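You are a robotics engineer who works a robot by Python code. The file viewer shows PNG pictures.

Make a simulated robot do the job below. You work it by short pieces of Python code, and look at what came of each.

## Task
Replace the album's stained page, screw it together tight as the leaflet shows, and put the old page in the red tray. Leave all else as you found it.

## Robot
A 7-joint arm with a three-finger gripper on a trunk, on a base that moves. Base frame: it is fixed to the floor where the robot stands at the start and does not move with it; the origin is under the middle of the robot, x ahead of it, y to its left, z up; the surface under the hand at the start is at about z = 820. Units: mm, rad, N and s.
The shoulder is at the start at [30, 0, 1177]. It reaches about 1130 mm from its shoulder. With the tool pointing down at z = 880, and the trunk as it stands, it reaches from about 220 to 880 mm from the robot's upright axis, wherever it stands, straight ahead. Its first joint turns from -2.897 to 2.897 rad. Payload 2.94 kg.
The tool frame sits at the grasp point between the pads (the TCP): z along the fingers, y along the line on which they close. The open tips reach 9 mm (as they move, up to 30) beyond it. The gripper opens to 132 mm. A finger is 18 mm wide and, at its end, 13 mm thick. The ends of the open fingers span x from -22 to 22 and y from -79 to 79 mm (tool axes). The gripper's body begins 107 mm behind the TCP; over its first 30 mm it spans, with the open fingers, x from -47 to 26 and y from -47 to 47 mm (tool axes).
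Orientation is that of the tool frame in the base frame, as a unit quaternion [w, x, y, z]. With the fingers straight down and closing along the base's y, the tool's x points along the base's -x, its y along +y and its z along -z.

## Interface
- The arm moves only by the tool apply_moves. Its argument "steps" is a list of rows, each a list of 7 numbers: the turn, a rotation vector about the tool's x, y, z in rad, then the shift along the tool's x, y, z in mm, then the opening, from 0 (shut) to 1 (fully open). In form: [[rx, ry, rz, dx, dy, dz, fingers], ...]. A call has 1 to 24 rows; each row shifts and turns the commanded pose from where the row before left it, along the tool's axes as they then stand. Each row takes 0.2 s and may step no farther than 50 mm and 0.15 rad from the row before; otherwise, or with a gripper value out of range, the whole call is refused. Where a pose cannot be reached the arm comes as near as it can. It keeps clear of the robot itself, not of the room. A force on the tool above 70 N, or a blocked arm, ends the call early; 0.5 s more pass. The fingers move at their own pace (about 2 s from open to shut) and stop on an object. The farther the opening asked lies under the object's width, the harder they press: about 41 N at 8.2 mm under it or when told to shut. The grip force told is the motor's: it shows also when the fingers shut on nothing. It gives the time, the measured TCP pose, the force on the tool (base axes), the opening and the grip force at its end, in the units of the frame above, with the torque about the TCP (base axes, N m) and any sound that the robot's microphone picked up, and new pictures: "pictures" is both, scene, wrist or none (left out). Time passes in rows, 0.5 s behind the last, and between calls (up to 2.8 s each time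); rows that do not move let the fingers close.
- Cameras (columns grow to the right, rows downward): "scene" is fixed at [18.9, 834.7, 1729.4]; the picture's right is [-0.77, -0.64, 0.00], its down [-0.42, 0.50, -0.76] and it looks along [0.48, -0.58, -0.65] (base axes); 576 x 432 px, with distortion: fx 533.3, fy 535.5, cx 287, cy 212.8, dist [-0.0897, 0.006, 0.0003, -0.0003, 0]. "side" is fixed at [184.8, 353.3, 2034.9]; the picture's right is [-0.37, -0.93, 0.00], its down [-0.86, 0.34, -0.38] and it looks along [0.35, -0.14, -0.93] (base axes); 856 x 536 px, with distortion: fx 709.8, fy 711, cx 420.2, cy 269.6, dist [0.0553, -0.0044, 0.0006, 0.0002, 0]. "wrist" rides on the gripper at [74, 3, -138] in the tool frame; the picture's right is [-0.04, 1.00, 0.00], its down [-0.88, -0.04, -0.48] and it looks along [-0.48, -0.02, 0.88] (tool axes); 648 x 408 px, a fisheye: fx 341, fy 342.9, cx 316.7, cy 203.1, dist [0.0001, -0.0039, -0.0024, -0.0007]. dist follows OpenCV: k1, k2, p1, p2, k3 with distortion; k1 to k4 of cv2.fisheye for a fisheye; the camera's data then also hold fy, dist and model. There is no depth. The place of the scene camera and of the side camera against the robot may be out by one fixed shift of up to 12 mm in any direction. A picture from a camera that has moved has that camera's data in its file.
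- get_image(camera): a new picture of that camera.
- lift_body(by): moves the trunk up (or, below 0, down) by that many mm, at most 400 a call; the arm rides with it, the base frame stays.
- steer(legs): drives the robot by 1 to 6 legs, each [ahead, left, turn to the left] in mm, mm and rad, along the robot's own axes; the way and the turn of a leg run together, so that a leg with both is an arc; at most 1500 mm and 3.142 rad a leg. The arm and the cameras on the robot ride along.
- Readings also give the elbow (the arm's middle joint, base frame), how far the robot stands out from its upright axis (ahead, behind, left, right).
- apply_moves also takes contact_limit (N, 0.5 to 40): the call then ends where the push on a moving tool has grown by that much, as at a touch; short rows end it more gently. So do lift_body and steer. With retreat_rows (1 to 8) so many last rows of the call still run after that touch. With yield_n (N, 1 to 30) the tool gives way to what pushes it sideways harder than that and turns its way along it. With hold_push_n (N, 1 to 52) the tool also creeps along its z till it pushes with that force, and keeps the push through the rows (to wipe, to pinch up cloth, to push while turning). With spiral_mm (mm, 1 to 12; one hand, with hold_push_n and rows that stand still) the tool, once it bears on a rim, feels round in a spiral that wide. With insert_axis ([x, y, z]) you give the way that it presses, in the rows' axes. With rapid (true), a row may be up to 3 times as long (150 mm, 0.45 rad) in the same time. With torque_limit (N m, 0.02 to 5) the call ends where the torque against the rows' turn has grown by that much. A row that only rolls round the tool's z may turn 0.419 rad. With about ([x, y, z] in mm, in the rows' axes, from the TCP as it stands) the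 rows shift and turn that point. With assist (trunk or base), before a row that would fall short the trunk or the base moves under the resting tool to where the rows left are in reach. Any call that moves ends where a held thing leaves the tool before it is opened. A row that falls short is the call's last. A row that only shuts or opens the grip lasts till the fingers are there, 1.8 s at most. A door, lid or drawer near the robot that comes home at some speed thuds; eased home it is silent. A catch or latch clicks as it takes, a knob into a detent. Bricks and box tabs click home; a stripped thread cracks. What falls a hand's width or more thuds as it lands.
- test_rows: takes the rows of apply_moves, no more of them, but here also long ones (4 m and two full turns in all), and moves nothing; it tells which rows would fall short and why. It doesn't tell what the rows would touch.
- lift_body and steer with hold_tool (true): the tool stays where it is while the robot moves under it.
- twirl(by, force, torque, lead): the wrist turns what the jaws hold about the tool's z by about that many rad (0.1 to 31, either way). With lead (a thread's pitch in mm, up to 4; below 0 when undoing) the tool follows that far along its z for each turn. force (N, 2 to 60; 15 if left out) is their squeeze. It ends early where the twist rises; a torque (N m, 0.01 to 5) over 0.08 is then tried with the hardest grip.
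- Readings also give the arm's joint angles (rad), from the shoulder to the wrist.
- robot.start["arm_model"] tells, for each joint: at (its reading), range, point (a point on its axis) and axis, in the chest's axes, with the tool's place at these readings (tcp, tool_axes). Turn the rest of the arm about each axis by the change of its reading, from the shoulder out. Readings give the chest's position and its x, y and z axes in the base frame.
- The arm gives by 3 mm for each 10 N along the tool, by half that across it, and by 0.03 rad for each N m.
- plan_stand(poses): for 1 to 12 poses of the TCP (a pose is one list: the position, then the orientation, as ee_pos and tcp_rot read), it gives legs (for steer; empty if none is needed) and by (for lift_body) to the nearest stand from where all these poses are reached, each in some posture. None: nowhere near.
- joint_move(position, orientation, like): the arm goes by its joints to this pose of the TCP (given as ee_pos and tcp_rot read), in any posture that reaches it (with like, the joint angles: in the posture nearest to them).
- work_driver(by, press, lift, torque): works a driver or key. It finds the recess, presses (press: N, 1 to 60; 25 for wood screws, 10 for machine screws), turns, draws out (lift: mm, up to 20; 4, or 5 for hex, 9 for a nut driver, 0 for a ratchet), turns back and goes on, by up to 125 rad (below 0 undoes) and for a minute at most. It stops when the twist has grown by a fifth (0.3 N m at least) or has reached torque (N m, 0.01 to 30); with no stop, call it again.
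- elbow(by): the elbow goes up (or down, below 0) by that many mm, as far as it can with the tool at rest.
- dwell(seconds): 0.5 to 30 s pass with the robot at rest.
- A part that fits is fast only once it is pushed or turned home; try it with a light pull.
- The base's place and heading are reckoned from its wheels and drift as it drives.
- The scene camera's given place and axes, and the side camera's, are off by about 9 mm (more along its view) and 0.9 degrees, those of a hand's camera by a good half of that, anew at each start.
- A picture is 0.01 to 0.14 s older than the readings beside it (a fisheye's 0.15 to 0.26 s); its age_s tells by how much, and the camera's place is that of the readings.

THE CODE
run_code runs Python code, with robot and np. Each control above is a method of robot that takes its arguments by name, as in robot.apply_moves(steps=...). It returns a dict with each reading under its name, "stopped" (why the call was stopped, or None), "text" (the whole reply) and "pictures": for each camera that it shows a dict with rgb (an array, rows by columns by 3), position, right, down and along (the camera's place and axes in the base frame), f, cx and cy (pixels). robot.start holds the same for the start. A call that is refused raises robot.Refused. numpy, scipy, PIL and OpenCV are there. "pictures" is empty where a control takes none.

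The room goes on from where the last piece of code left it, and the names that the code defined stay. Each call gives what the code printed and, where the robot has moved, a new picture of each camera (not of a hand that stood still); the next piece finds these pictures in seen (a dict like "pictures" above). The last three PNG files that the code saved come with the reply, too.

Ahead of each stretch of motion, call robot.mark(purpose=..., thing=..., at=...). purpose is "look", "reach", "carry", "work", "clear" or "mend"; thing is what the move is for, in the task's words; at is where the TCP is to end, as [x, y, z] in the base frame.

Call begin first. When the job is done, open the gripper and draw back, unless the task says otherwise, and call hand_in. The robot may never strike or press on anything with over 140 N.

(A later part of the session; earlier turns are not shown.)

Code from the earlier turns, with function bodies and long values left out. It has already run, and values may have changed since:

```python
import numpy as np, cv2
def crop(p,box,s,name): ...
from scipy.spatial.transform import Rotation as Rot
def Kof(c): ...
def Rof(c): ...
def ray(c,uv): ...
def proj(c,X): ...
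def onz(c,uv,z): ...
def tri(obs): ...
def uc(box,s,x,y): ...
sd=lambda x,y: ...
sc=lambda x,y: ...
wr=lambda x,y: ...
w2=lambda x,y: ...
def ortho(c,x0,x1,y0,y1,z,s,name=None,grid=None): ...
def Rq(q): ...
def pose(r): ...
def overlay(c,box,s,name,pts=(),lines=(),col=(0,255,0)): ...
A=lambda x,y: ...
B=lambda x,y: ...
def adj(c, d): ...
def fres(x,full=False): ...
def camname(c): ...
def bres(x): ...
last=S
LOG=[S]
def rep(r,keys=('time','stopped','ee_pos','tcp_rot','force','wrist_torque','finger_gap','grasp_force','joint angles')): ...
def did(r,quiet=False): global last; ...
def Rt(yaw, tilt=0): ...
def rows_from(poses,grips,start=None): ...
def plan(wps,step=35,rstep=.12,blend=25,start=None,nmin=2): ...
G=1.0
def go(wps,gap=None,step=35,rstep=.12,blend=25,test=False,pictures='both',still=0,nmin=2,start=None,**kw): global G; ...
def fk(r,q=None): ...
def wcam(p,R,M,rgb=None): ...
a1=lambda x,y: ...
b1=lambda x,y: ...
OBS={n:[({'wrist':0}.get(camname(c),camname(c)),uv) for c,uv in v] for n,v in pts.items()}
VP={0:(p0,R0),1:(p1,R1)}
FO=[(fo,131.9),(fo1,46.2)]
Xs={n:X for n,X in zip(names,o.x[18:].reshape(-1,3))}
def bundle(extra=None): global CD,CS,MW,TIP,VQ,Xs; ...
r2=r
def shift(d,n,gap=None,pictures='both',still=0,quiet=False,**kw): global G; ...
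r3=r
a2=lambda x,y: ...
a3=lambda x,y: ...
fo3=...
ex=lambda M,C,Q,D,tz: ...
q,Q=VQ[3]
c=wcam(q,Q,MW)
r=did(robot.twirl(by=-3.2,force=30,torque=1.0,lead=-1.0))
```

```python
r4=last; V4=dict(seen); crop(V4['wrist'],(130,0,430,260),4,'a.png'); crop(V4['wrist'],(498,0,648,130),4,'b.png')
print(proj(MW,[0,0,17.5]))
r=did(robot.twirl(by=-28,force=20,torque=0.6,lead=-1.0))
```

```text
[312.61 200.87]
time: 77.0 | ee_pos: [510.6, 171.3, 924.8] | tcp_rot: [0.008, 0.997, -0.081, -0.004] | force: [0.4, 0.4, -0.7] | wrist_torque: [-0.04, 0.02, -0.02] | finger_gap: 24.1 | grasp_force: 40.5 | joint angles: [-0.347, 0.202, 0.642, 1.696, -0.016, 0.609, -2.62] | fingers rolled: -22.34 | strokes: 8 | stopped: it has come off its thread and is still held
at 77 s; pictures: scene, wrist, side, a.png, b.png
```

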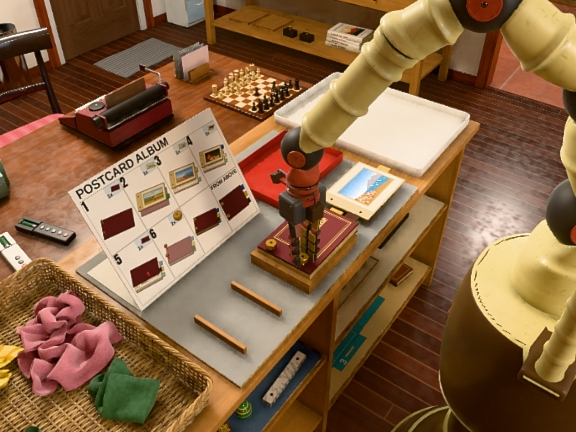

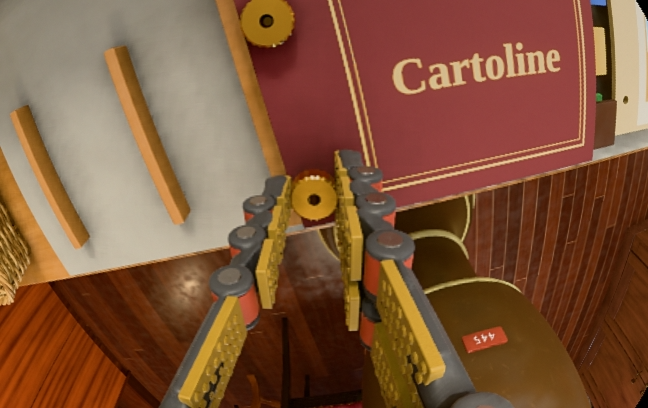

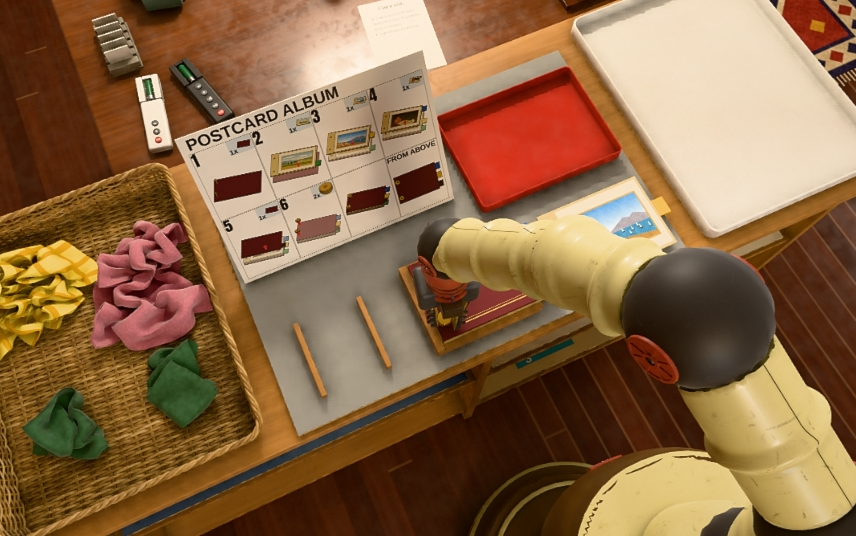

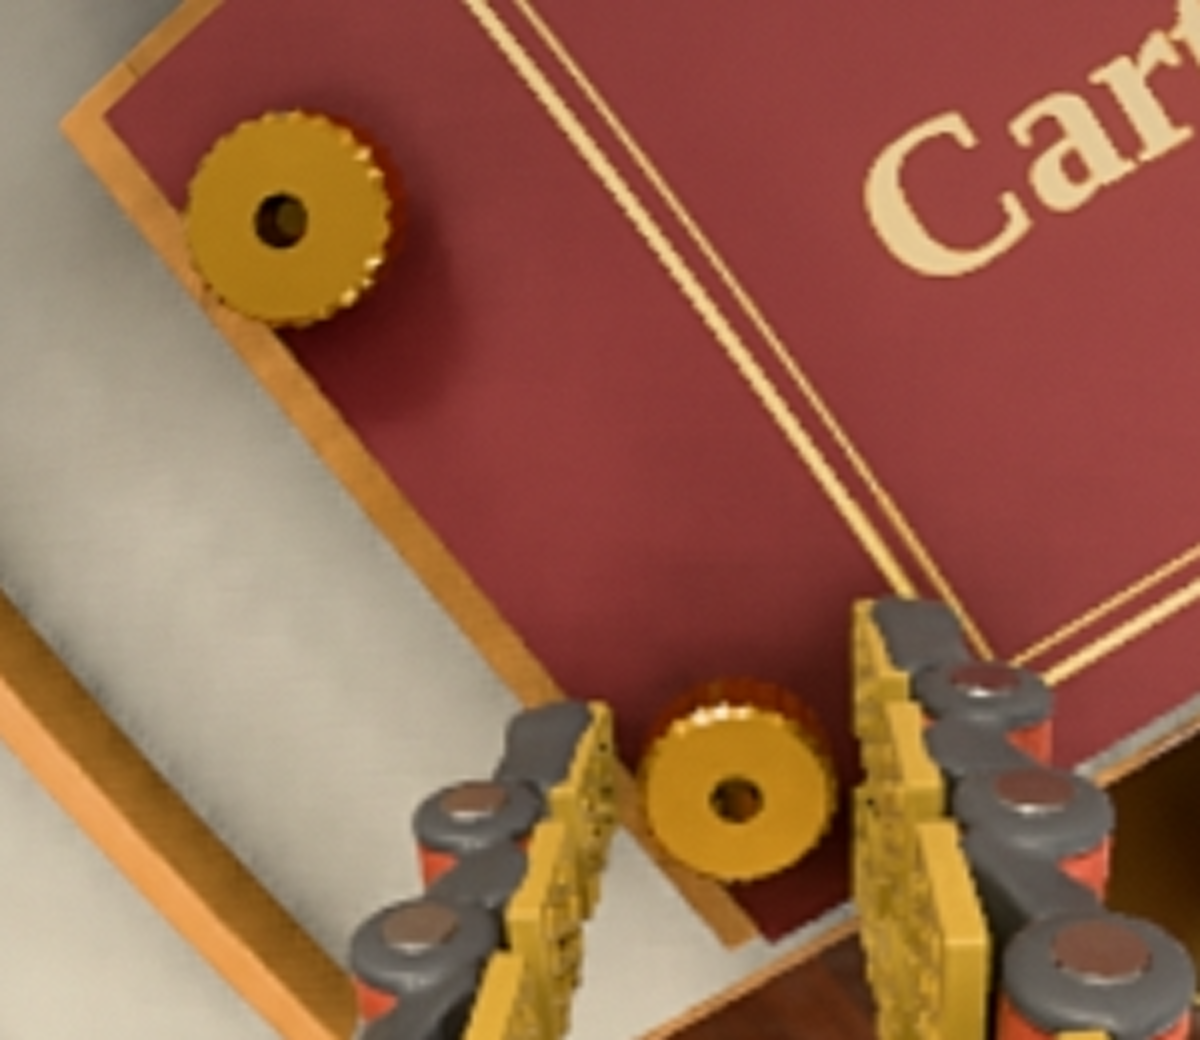

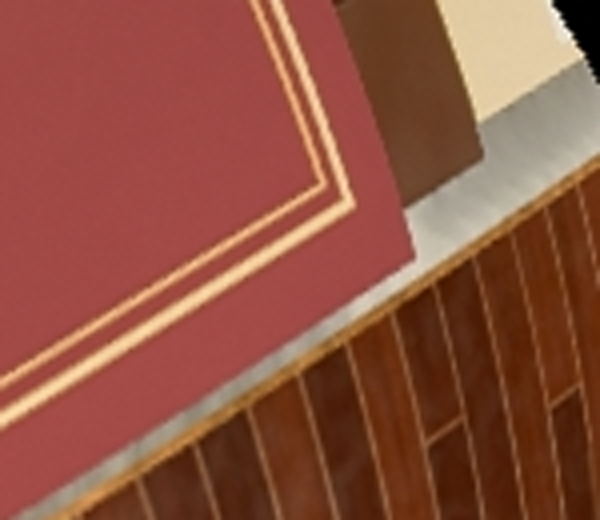

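```python
r5=last; V5=dict(seen); crop(V5['wrist'],(200,0,460,260),4,'a.png'); crop(V5['wrist'],(528,0,648,180),6,'b.png')
robot.mark(purpose='carry',thing='near nut of the album',at=[662,305,860])
p,R=pose(last)
r=go([(p+[0,0,34],R),([662,305,925],Rt(88)),([662,305,870],Rt(88))],blend=20,step=32)
r=shift([0,0,-18],16,contact_limit=3)
```

```text
time: 80.8 | ee_pos: [660.2, 305.7, 870.7] | tcp_rot: [0.0, -0.697, 0.717, 0.001] | force: [-0.4, -0.6, 0.3] | wrist_torque: [-0.01, 0.01, -0.02] | finger_gap: 37.6 | grasp_force: 0.0 | joint angles: [-0.45, 0.693, 0.473, 1.164, 0.003, 0.803, -1.094] | joints allow a turn about the tool's z of: [4.014, -1.92]
time: 83.8 | ee_pos: [660.9, 305.3, 859.5] | tcp_rot: [0.001, -0.697, 0.717, 0.001] | force: [-0.1, 0.4, -0.6] | wrist_torque: [-0.05, 0.01, 0.03] | finger_gap: 37.6 | grasp_force: 0.1 | joint angles: [-0.45, 0.709, 0.476, 1.159, 0.003, 0.791, -1.094] | joints allow a turn about the tool's z of: [4.014, -1.92] | stopped in row 13: the force on the tool changed by as much as was asked; the commanded pose now lies on the row's line, as far along as the tool got
at 84 s; pictures: scene, wrist, side, a.png, b.png
```

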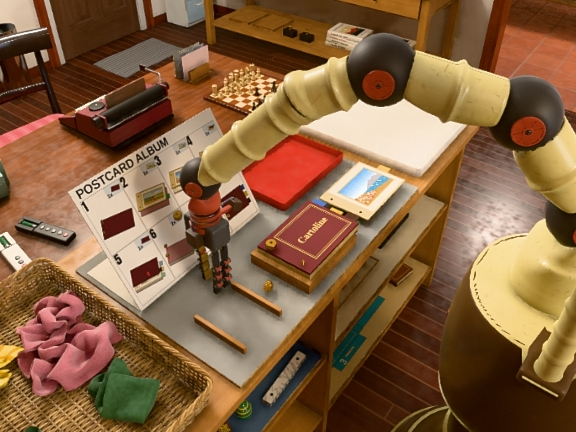

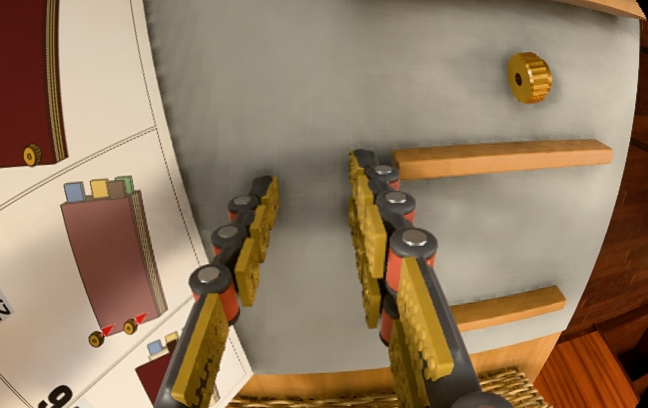

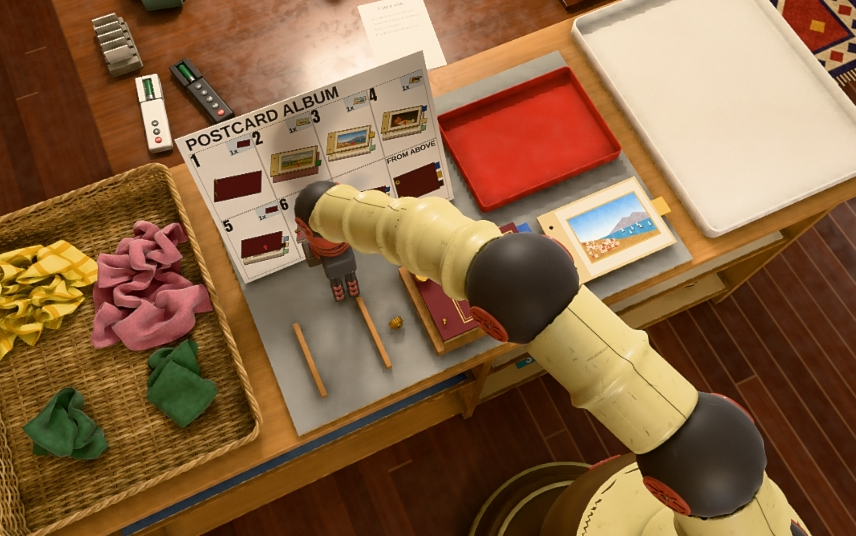

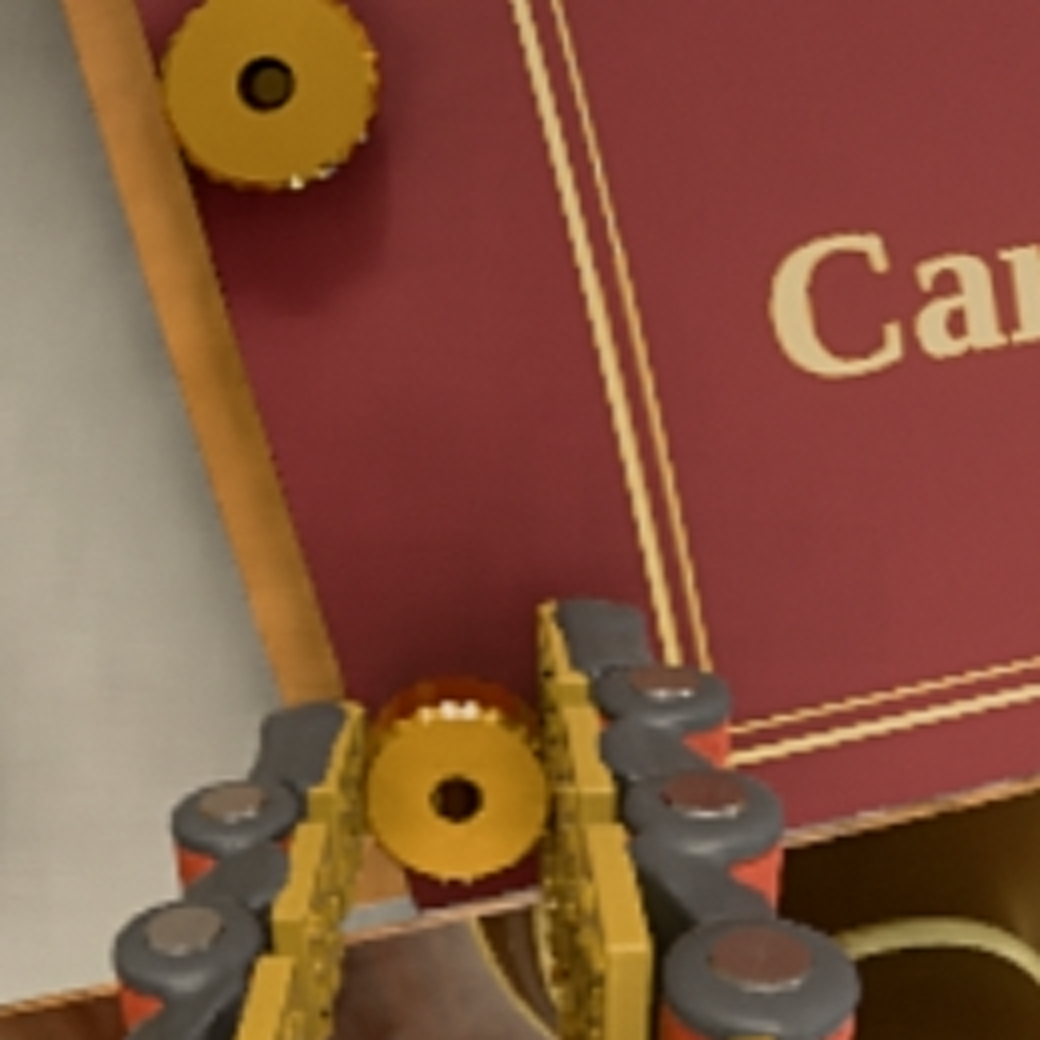

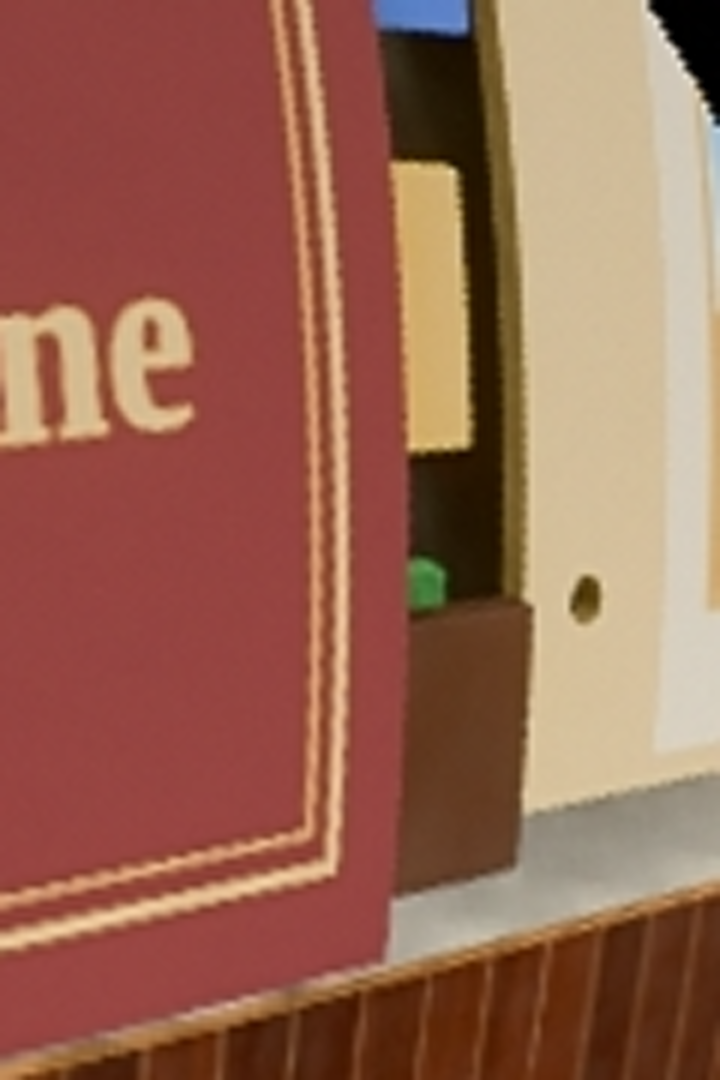

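```python
r6=last; r6a=LOG[-2]; V6=dict(seen)
crop(V6['wrist'],(480,30,580,130),10,'a.png'); crop(V6['scene'],(240,225,330,305),12,'b.png'); crop(V6['side'],(370,290,470,370),10,'c.png')
print(r6a['text'])
```

```text
time: 80.8
ee_pos: [660.2, 305.7, 870.7]
tcp_rot: [0.0, -0.697, 0.717, 0.001]
force: [-0.4, -0.6, 0.3]
wrist_torque: [-0.01, 0.01, -0.02]
finger_gap: 37.6
grasp_force: 0.0
joint angles: [-0.45, 0.693, 0.473, 1.164, 0.003, 0.803, -1.094]
elbow: [359.0, 160.2, 1399.9]
joints allow a turn about the tool's z of: [4.014, -1.92]
trunk travel left (down, up): [-241.0, 299.0]
robot x, y, heading: [2.3, -0.2, -0.001]
stands out: [725.0, 270.0, 365.0, 270.0]
chest position: [6.2, 3.7, 1175.5]
chest axes: [[1.0, 0.0, -0.0058], [0.0, 1.0, -0.0035], [0.0058, 0.0035, 1.0]]
at 84 s; pictures: a.png, b.png, c.png
```

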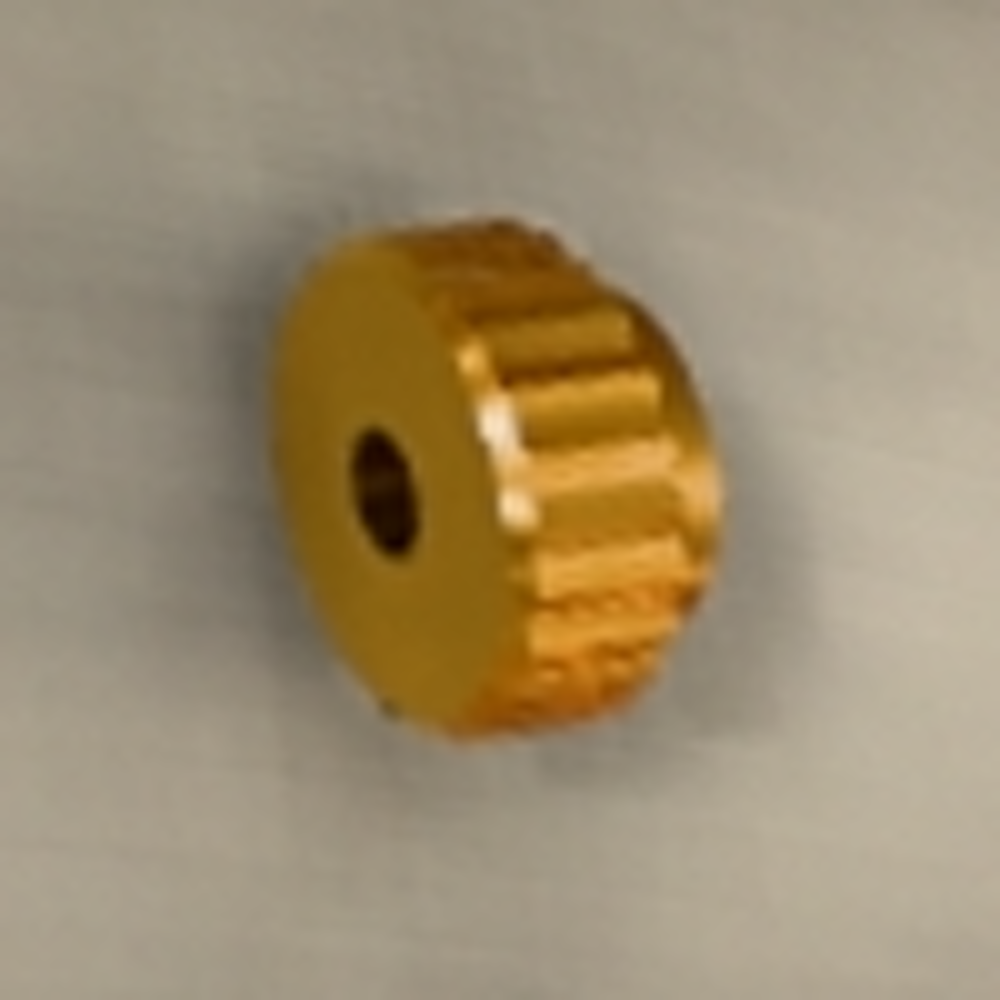

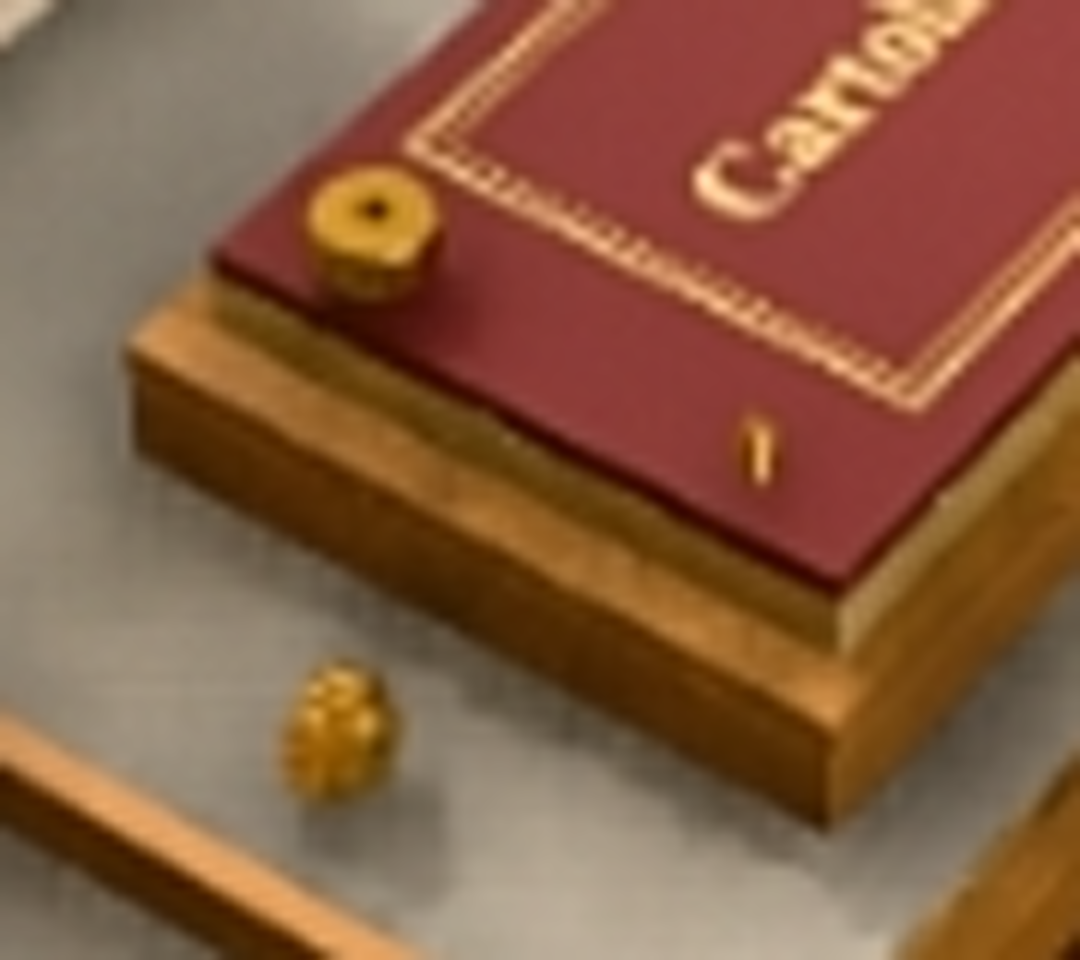

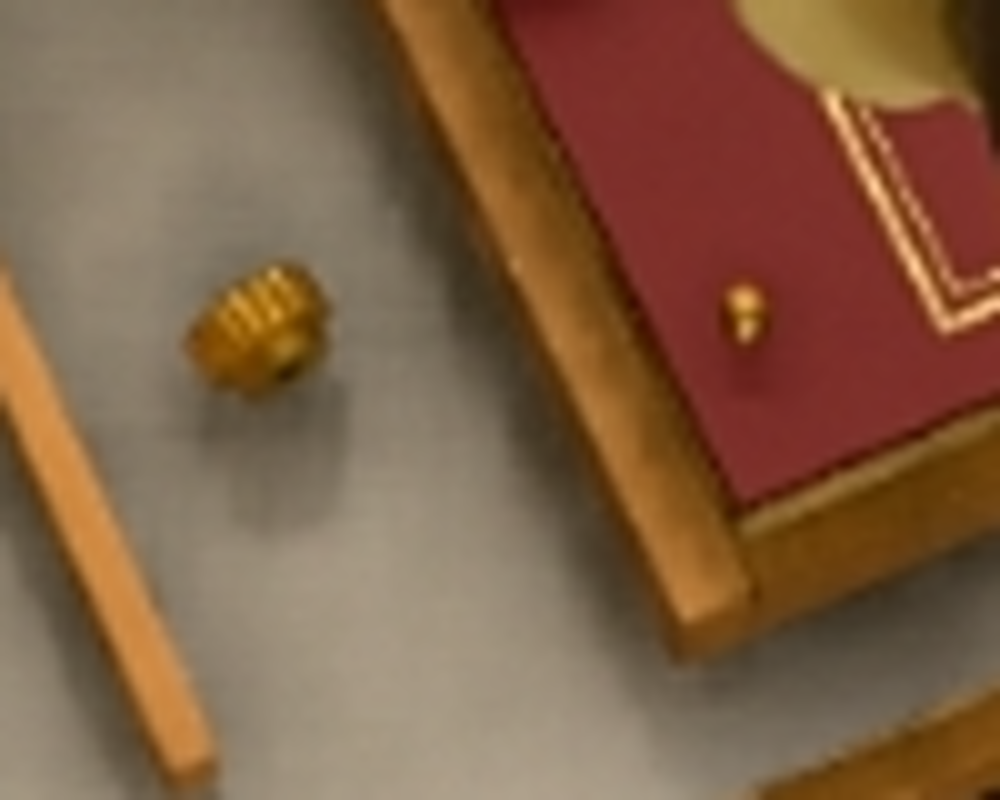

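```python
a4=lambda x,y:uc((130,0),4,x,y); b4=lambda x,y:uc((498,0),4,x,y); a5=lambda x,y:uc((200,0),4,x,y); b5=lambda x,y:uc((528,0),6,x,y)
VP[4]=pose(r4); VP[5]=pose(r5); VP[6]=pose(r6)
OBS['nutNear']+=[(4,a4(737,799))]; OBS['nutFar']+=[(4,a4(281,220)),(5,a5(266,83))]
OBS['cov far-spine']+=[(4,a4(102,118))]; OBS['cov near-spine']+=[(4,a4(766,945)),(5,a5(418,913))]
OBS['cov near-tab']+=[(4,b4(416,259)),(5,b5(388,962))]; OBS['frame near tab']+=[(4,b4(357,207)),(5,b5(338,872))]
OBS['tab cov near']=OBS['tab cov near'][:2]+[(4,b4(484,157)),(5,b5(518,866))]; OBS['tab cov far']+=[(5,b5(531,603))]
OBS['new hole near']+=[(5,b5(585,599))]
OBS['rail1 near']+=[(5,(181.5,222.3)),(6,(611,157))]; OBS['rail1 far']+=[(4,(95.5,131)),(5,(113.5,48.5)),(6,(398,170))]
OBS['rail2 near']+=[(4,(133,311.5)),(5,(80,247.5)),(6,(564.5,304))]; OBS['rail2 far']+=[(4,(36,211.5)),(5,(15,111))]
OBS['mat near left']+=[(4,(110,353.5)),(5,(69.5,276.5)),(6,(565,329))]
ex=lambda M,C,Q,D,tz:[(Q[3][0][2]-tz[2]-D['frame near sp'][2]-.3)/.4,(tz[2]-30)/.6,(Q[6][0][2]-tz[2]-D['mat near left'][2]-.3)/.4]
bundle(ex)
c6=wcam(*VQ[6],MW,V6['wrist']['rgb'])
def cs(): return {**CS,'rgb':seen['scene']['rgb']}
def cd(): return {**CD,'rgb':seen['side']['rgb']}
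h=onz(c6,uc((480,30),10,385,492),841.2); print(h)
def circ(c,n,r,k=24):
    n=np.array(n,float)/np.linalg.norm(n); a=np.cross(n,[.3,.5,.81]);a/=np.linalg.norm(a);b=np.cross(n,a);t=np.linspace(0,2*np.pi,k+1)
    return np.array(c)+r*(np.outer(np.cos(t),a)+np.outer(np.sin(t),b))
n=np.array([np.cos(.15),np.sin(.15),0]); L=[circ(h,n,12.2),circ(h-10*n,n,12.2),circ(h-15*n,n,9),circ(h,n,3)]
overlay(c6,(480,30,580,130),8,'a.png',lines=L); overlay(cd(),(370,300,420,345),16,'b.png',lines=L); overlay(cs(),(245,265,290,305),16,'c.png',lines=L);
```

```text
rms 3.15800985987311 mount [  79.02    6.27 -133.51] [-0.41 -0.33  0.11] fing [-24.62 -31.71 -50.78 -57.7  -76.86   8.75   8.57   8.49  12.86   0.46   1.5    2.05   8.79  30.11  30.23]
[[ 0.76 -0.87  2.    4.17  1.32  0.09]
 [-0.48  0.68 -1.17 -3.78 -0.5  -0.19]
 [ 0.74  1.32 -0.31 -0.22  2.06  0.59]
 [ 0.21 -0.16 -0.68  2.68  0.21  1.31]
 [ 1.16  0.09  0.71 -0.48 -5.52  1.02]
 [-0.97  0.35  0.2   2.32 -3.15 -1.44]
 [-1.23 -1.51 -0.91  2.55 -1.11 -1.77]]
nutNear [509.48 169.72 897.64] [0.3, 0.3, 0.4, 0.2, 0.2, 0.3, 0.4]
nutFar [598.72 174.38 897.45] [0.6, 0.1, 0.4, 0.2, 0.3, 0.2, 0.7]
cov near-tab [489.36 -25.57 882.35] [0.4, 0.9, 0.9, 0.3, 0.2]
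cov far-tab [637.94 -19.03 882.52] [0.6, 0.5, 0.3]
cov near-spine [479.54 183.19 882.29] [0.8, 0.5, 0.1, 0.8, 0.3]
cov far-spine [627.41 190.61 882.41] [0.3, 0.9, 0.1, 0.8, 0.4]
new hole near [523.11 -92.12 853.78] [0.4, 0.4, 0.3, 0.3]
new corner near [492.03 -78.53 853.76] [0.3, 0.8, 0.4]
new corner near tab [ 502.6  -286.83  853.78] [0.4, 0.1]
block near top [467.77 198.13 860.46] [0.8, 0.5, 0.2]
rail1 near [479.64 281.87 845.87] [0.2, 0.9, 1.2, 1.5, 0.6, 0.4]
rail2 near [474.29 400.83 845.73] [0.7, 0.5, 0.9, 0.9, 0.7, 0.8, 1.9, 0.7, 0.7]
rail1 far [617.95 287.5  845.62] [0.7, 0.3, 2.5, 0.6, 0.4]
rail2 far [611.7  408.47 845.77] [0.5, 0.3, 0.3, 0.3, 0.9, 0.5, 0.9, 0.6]
tab cov far [531.85 -48.07 881.39] [0.2, 0.4, 1.4, 0.2]
tab cov near [498.8  -49.38 881.95] [0.1, 0.4, 0.2, 0.2]
mat near right [ 468.58 -309.56  828.18] [1.2, 0.3]
blue far [630.88 -42.97 876.06] [0.1, 0.7, 0.2]
frame near tab [502.44 -14.5  882.85] [0.6, 0.3, 0.6, 0.6, 0.3]
frame far tab [625.05  -9.06 882.56] [0.3, 0.2, 0.2]
frame near sp [494.91 139.16 882.72] [0.6, 0.5, 0.2, 0.3, 0.3, 0.4]
frame far sp [616.35 145.4  882.6 ] [0.3, 0.5, 0.2, 0.3]
mat near left [430.71 463.14 828.16] [1.0, 0.7, 0.6, 30.7, 1.3, 1.3]
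new hole far [612.3  -87.27 853.78] [0.1, 0.2]
new corner far tab [ 650.94 -281.07  853.73] [1.4, 0.6]
[556.03 243.16 841.2 ]
at 84 s; pictures: a.png, b.png, c.png
```

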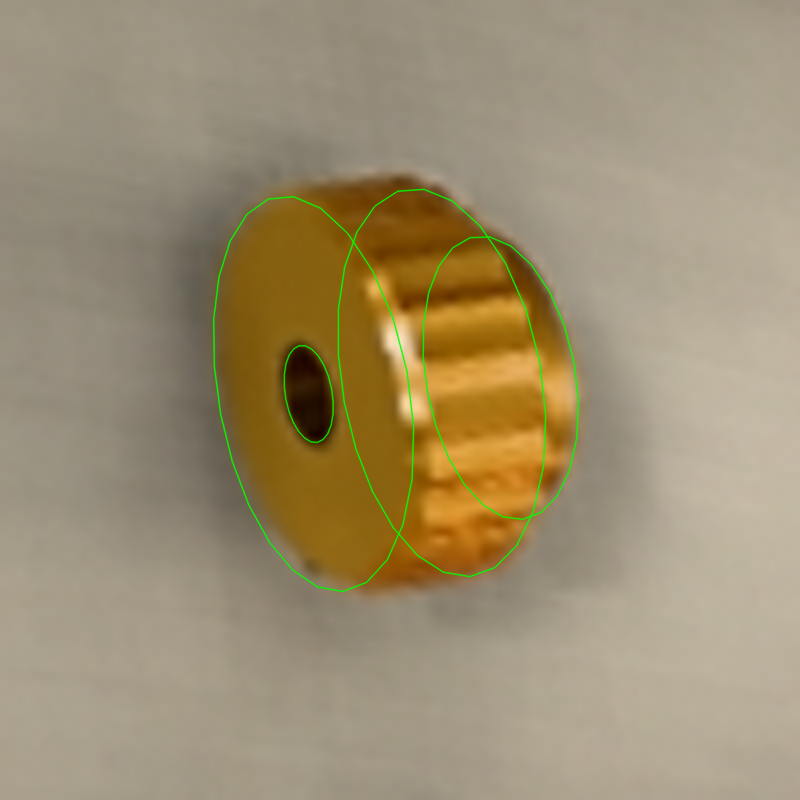

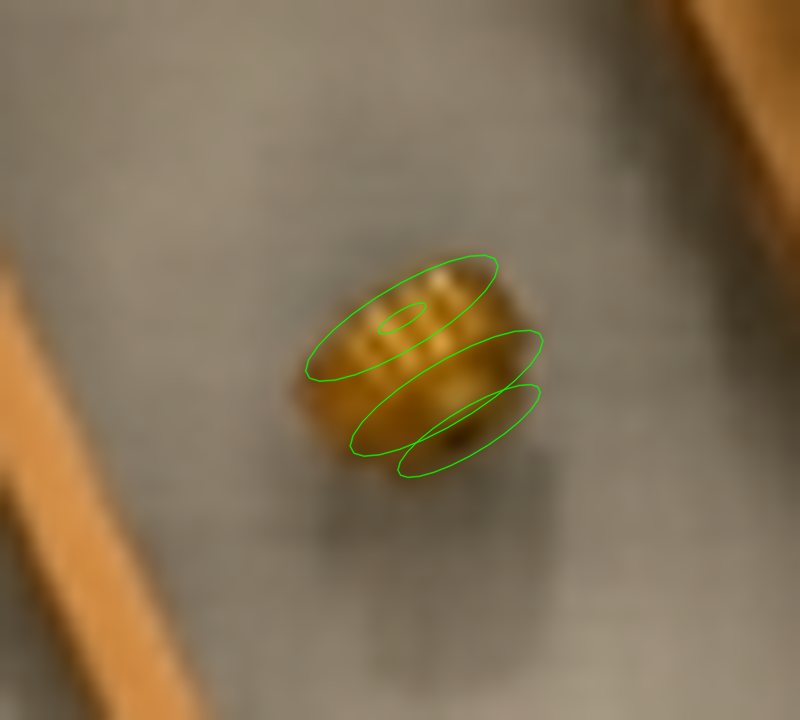

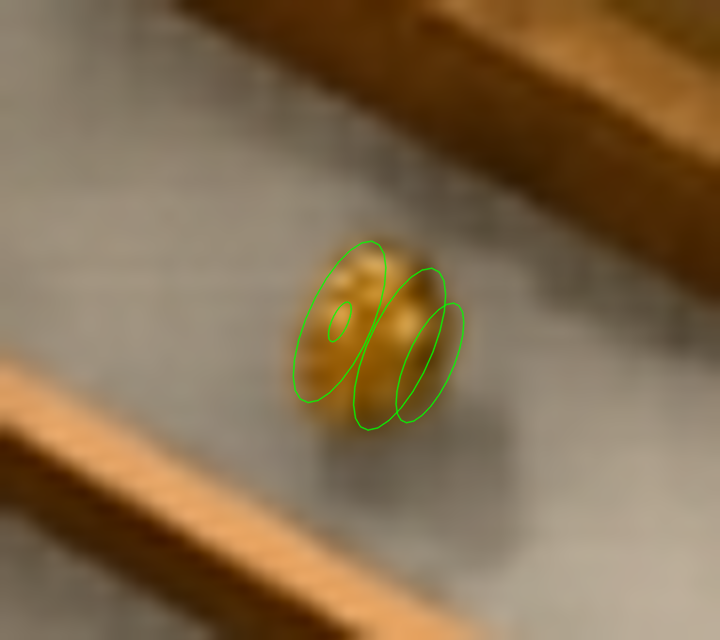

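```python
OBS['mat near left']=[o_ for o_ in OBS['mat near left'] if o_[0]!=4]
def did(r,quiet=False):
    global last,G
    last=r; LOG.append(r)
    if 'strokes' in r: G=0.0 if r['grasp_force']>5 else r['finger_gap']/132   # keep what twirl left the fingers at
    if not quiet: rep(r)
    return r
robot.mark(purpose='mend',thing='dropped nut',at=[534.5,241,877])
p,R=pose(last)
r=go([(p+[0,0,45],R),([535,241.2,905],Rt(96)),([535,241.2,877],Rt(96))],gap=52,blend=15,step=28)
c=robot.get_image(camera='wrist'); print(c.keys())
```

```text
time: 86.2 | ee_pos: [533.0, 240.9, 877.4] | tcp_rot: [0.002, 0.74, -0.673, -0.002] | force: [0.1, 0.0, 0.3] | wrist_torque: [0.02, 0.01, -0.01] | finger_gap: 51.7 | grasp_force: 0.0 | joint angles: [-0.445, 0.363, 0.642, 1.553, 0.007, 0.579, -1.229] | joints allow a turn about the tool's z of: [4.189, -1.745]
dict_keys(['stopped', 'text', 'taken', 'pictures'])
at 86 s; pictures: scene, wrist, side
```

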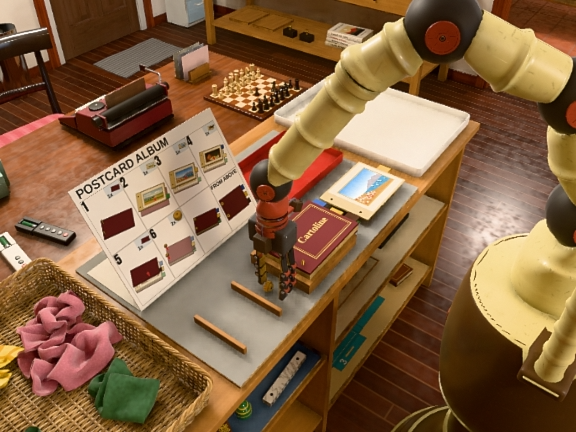

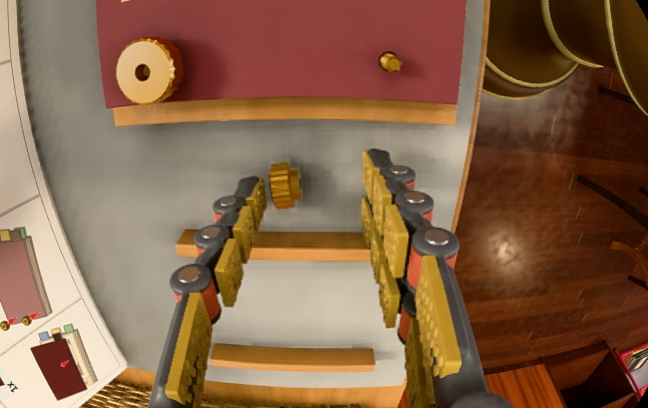

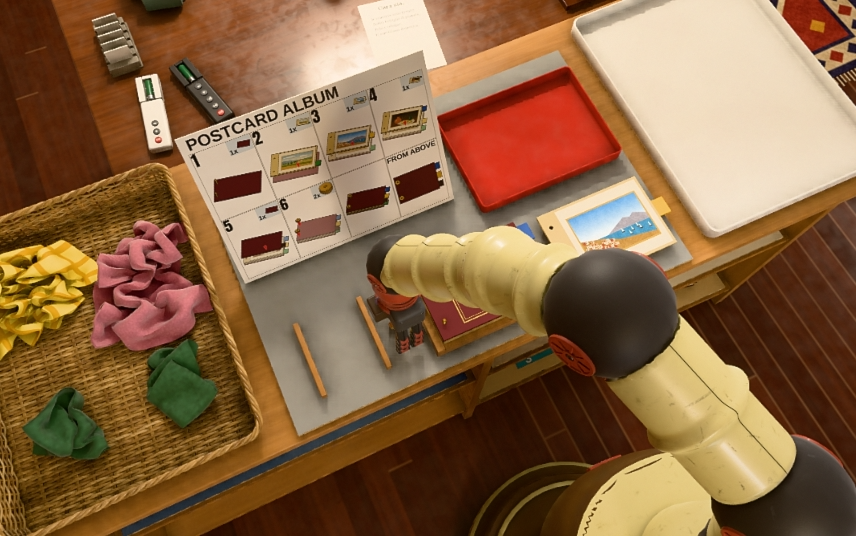

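```python
r7=last; V7=dict(seen); crop(V7['wrist'],(350,30,430,100),12,'a.png'); crop(V7['wrist'],(230,140,330,230),10,'b.png')
robot.mark(purpose='mend',thing='dropped nut',at=[510,238.5,877])
n=np.array([np.cos(.1),np.sin(.1),0])
r=shift(-23*n,10)
def snap(cam='wrist'): return robot.get_image(camera=cam)['pictures'][cam]
crop(snap(),(230,120,400,250),6,'c.png')
```

```text
time: 88.4 | ee_pos: [510.9, 237.8, 876.4] | tcp_rot: [0.001, 0.74, -0.673, -0.002] | force: [-0.9, 0.1, 0.5] | wrist_torque: [0.0, 0.02, 0.02] | finger_gap: 51.7 | grasp_force: 0.0 | joint angles: [-0.457, 0.323, 0.663, 1.604, 0.007, 0.548, -1.216] | joints allow a turn about the tool's z of: [4.189, -1.745]
at 88 s; pictures: scene, wrist, side, a.png, b.png, c.png
```

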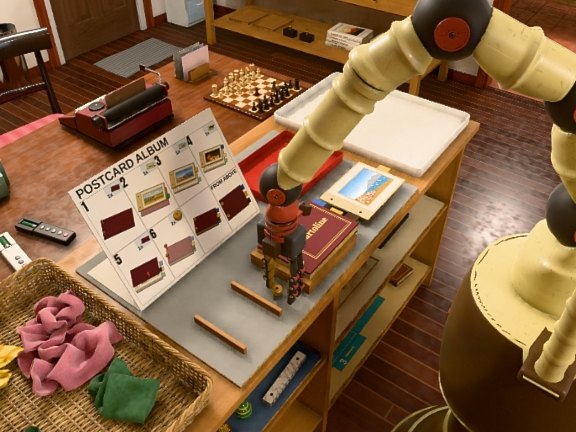

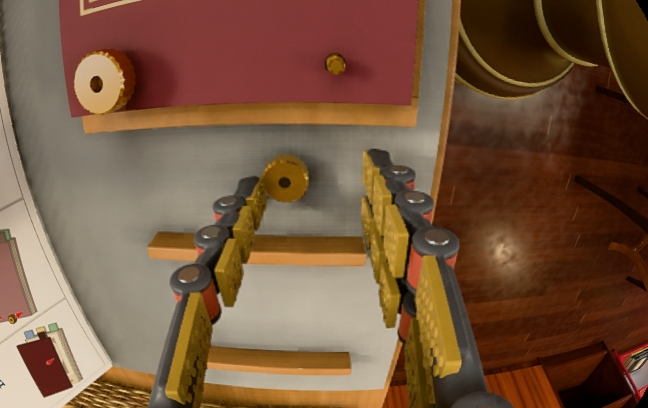

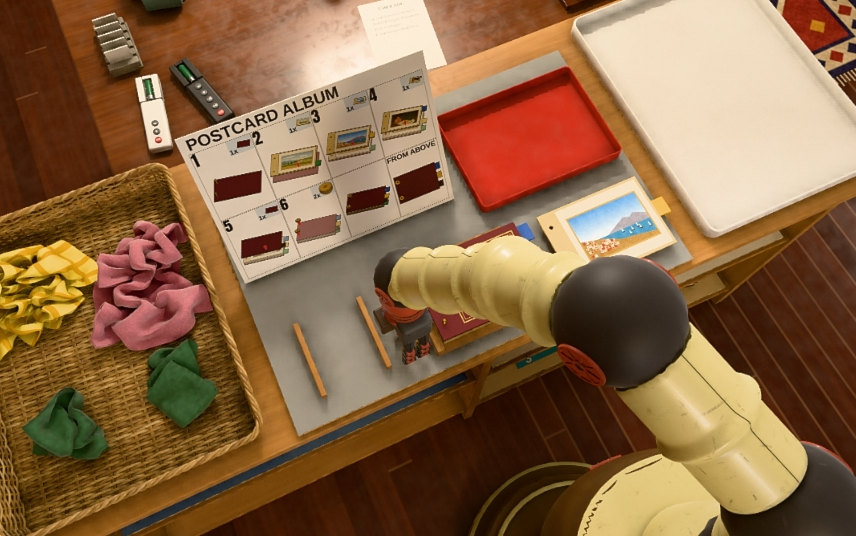

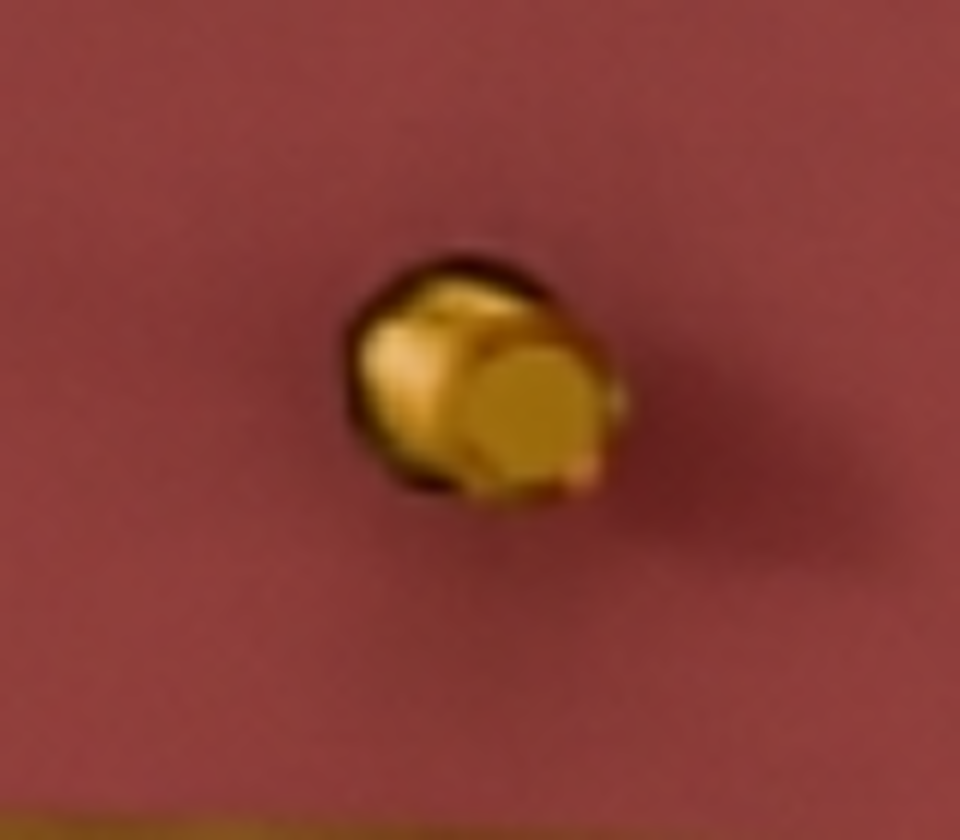

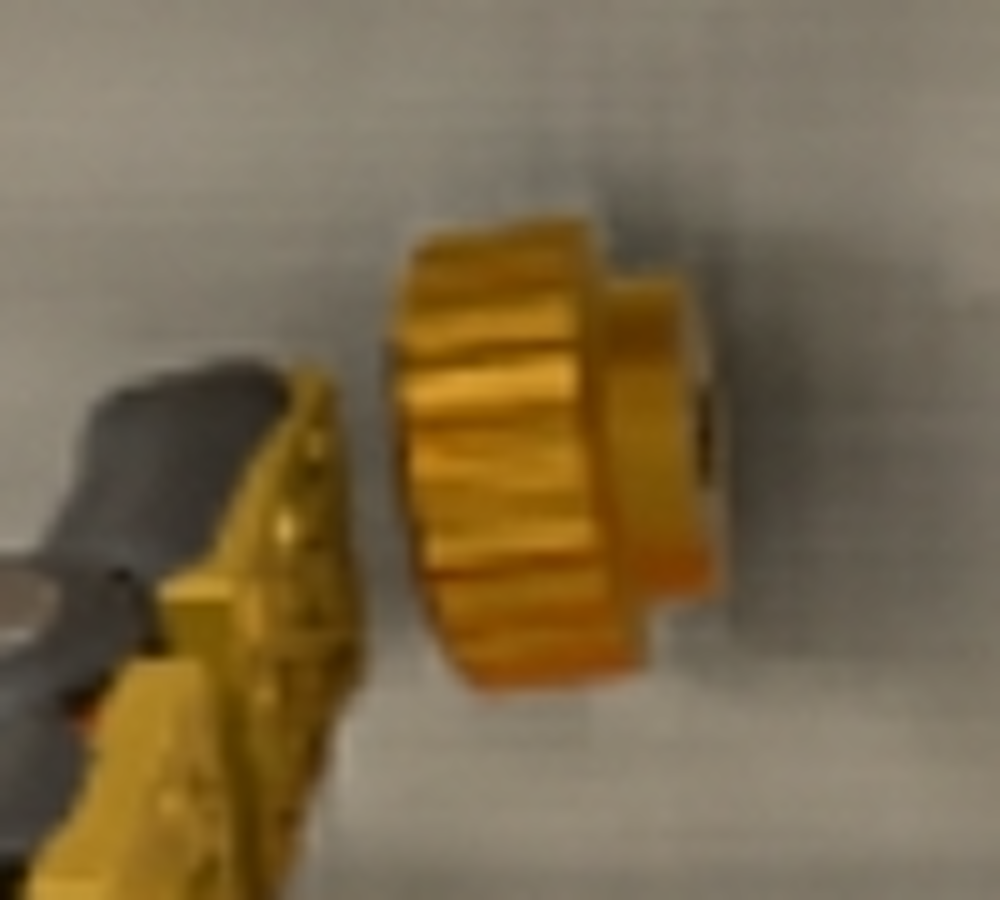

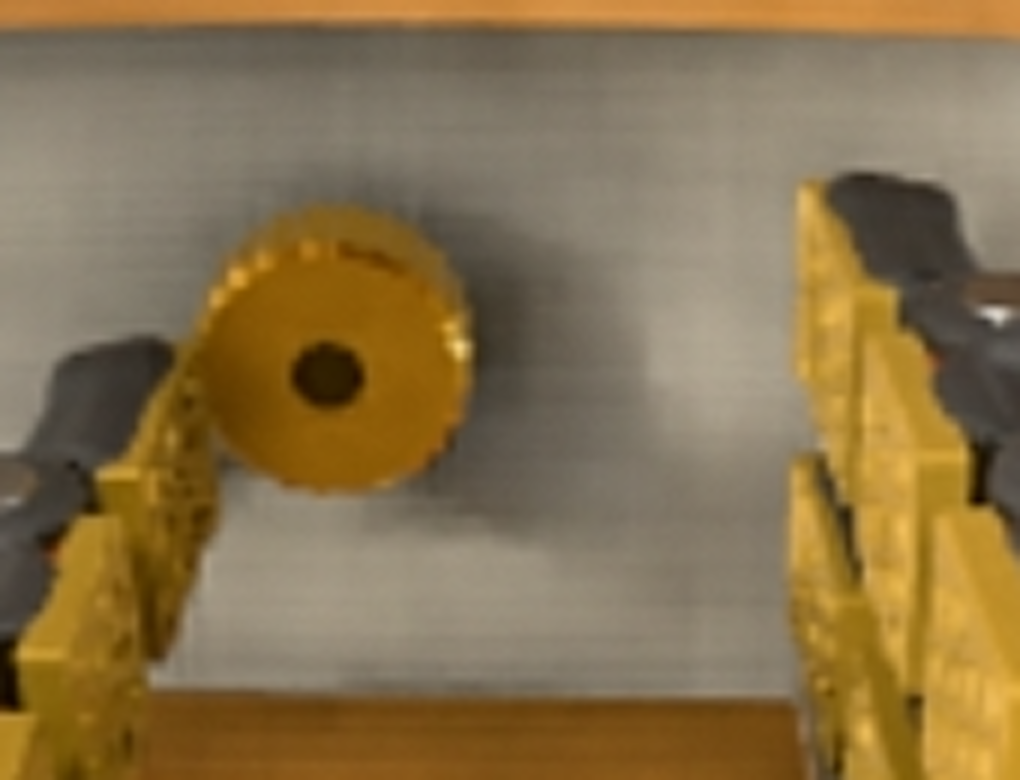

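```python
r8=last; V8=dict(seen)
def now(img=True):
    return wcam(*pose(last),MW,snap()['rgb'] if img else None)
def grip(gap,pictures='both',n=1):
    global G
    G=gap/132
    return did(robot.apply_moves(steps=[[0,0,0,0,0,0,G]]*n,pictures=pictures))
c=now(); h=onz(c,uc((230,120),6,328,375),843.5); print(h)
robot.mark(purpose='mend',thing='dropped nut',at=[float(h[0]),float(h[1]),861.5])
r=go([([h[0],h[1],877],Rt(92)),([h[0],h[1],861.5],Rt(92))],gap=40,step=8,blend=4)
r=grip(19)
crop(snap(),(230,120,400,250),6,'c.png')
```

```text
[526.52 235.56 843.5 ]
time: 89.9 | ee_pos: [527.9, 236.7, 862.3] | tcp_rot: [0.0, 0.72, -0.693, 0.001] | force: [-0.5, -0.1, 0.0] | wrist_torque: [0.01, 0.0, 0.03] | finger_gap: 39.8 | grasp_force: 0.1 | joint angles: [-0.443, 0.37, 0.661, 1.562, -0.003, 0.543, -1.162] | joints allow a turn about the tool's z of: [4.014, -1.745]
time: 91.1 | ee_pos: [528.3, 237.1, 862.6] | tcp_rot: [0.0, 0.72, -0.693, 0.001] | force: [0.6, 0.3, 0.7] | mean force: [0.04, -0.29, -0.12] | wrist_torque: [0.01, 0.0, 0.01] | finger_gap: 24.1 | grasp_force: 18.8 | joint angles: [-0.445, 0.372, 0.66, 1.56, -0.005, 0.545, -1.161] | joints allow a turn about the tool's z of: [4.014, -1.745]
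at 91 s; pictures: scene, wrist, side, c.png
```

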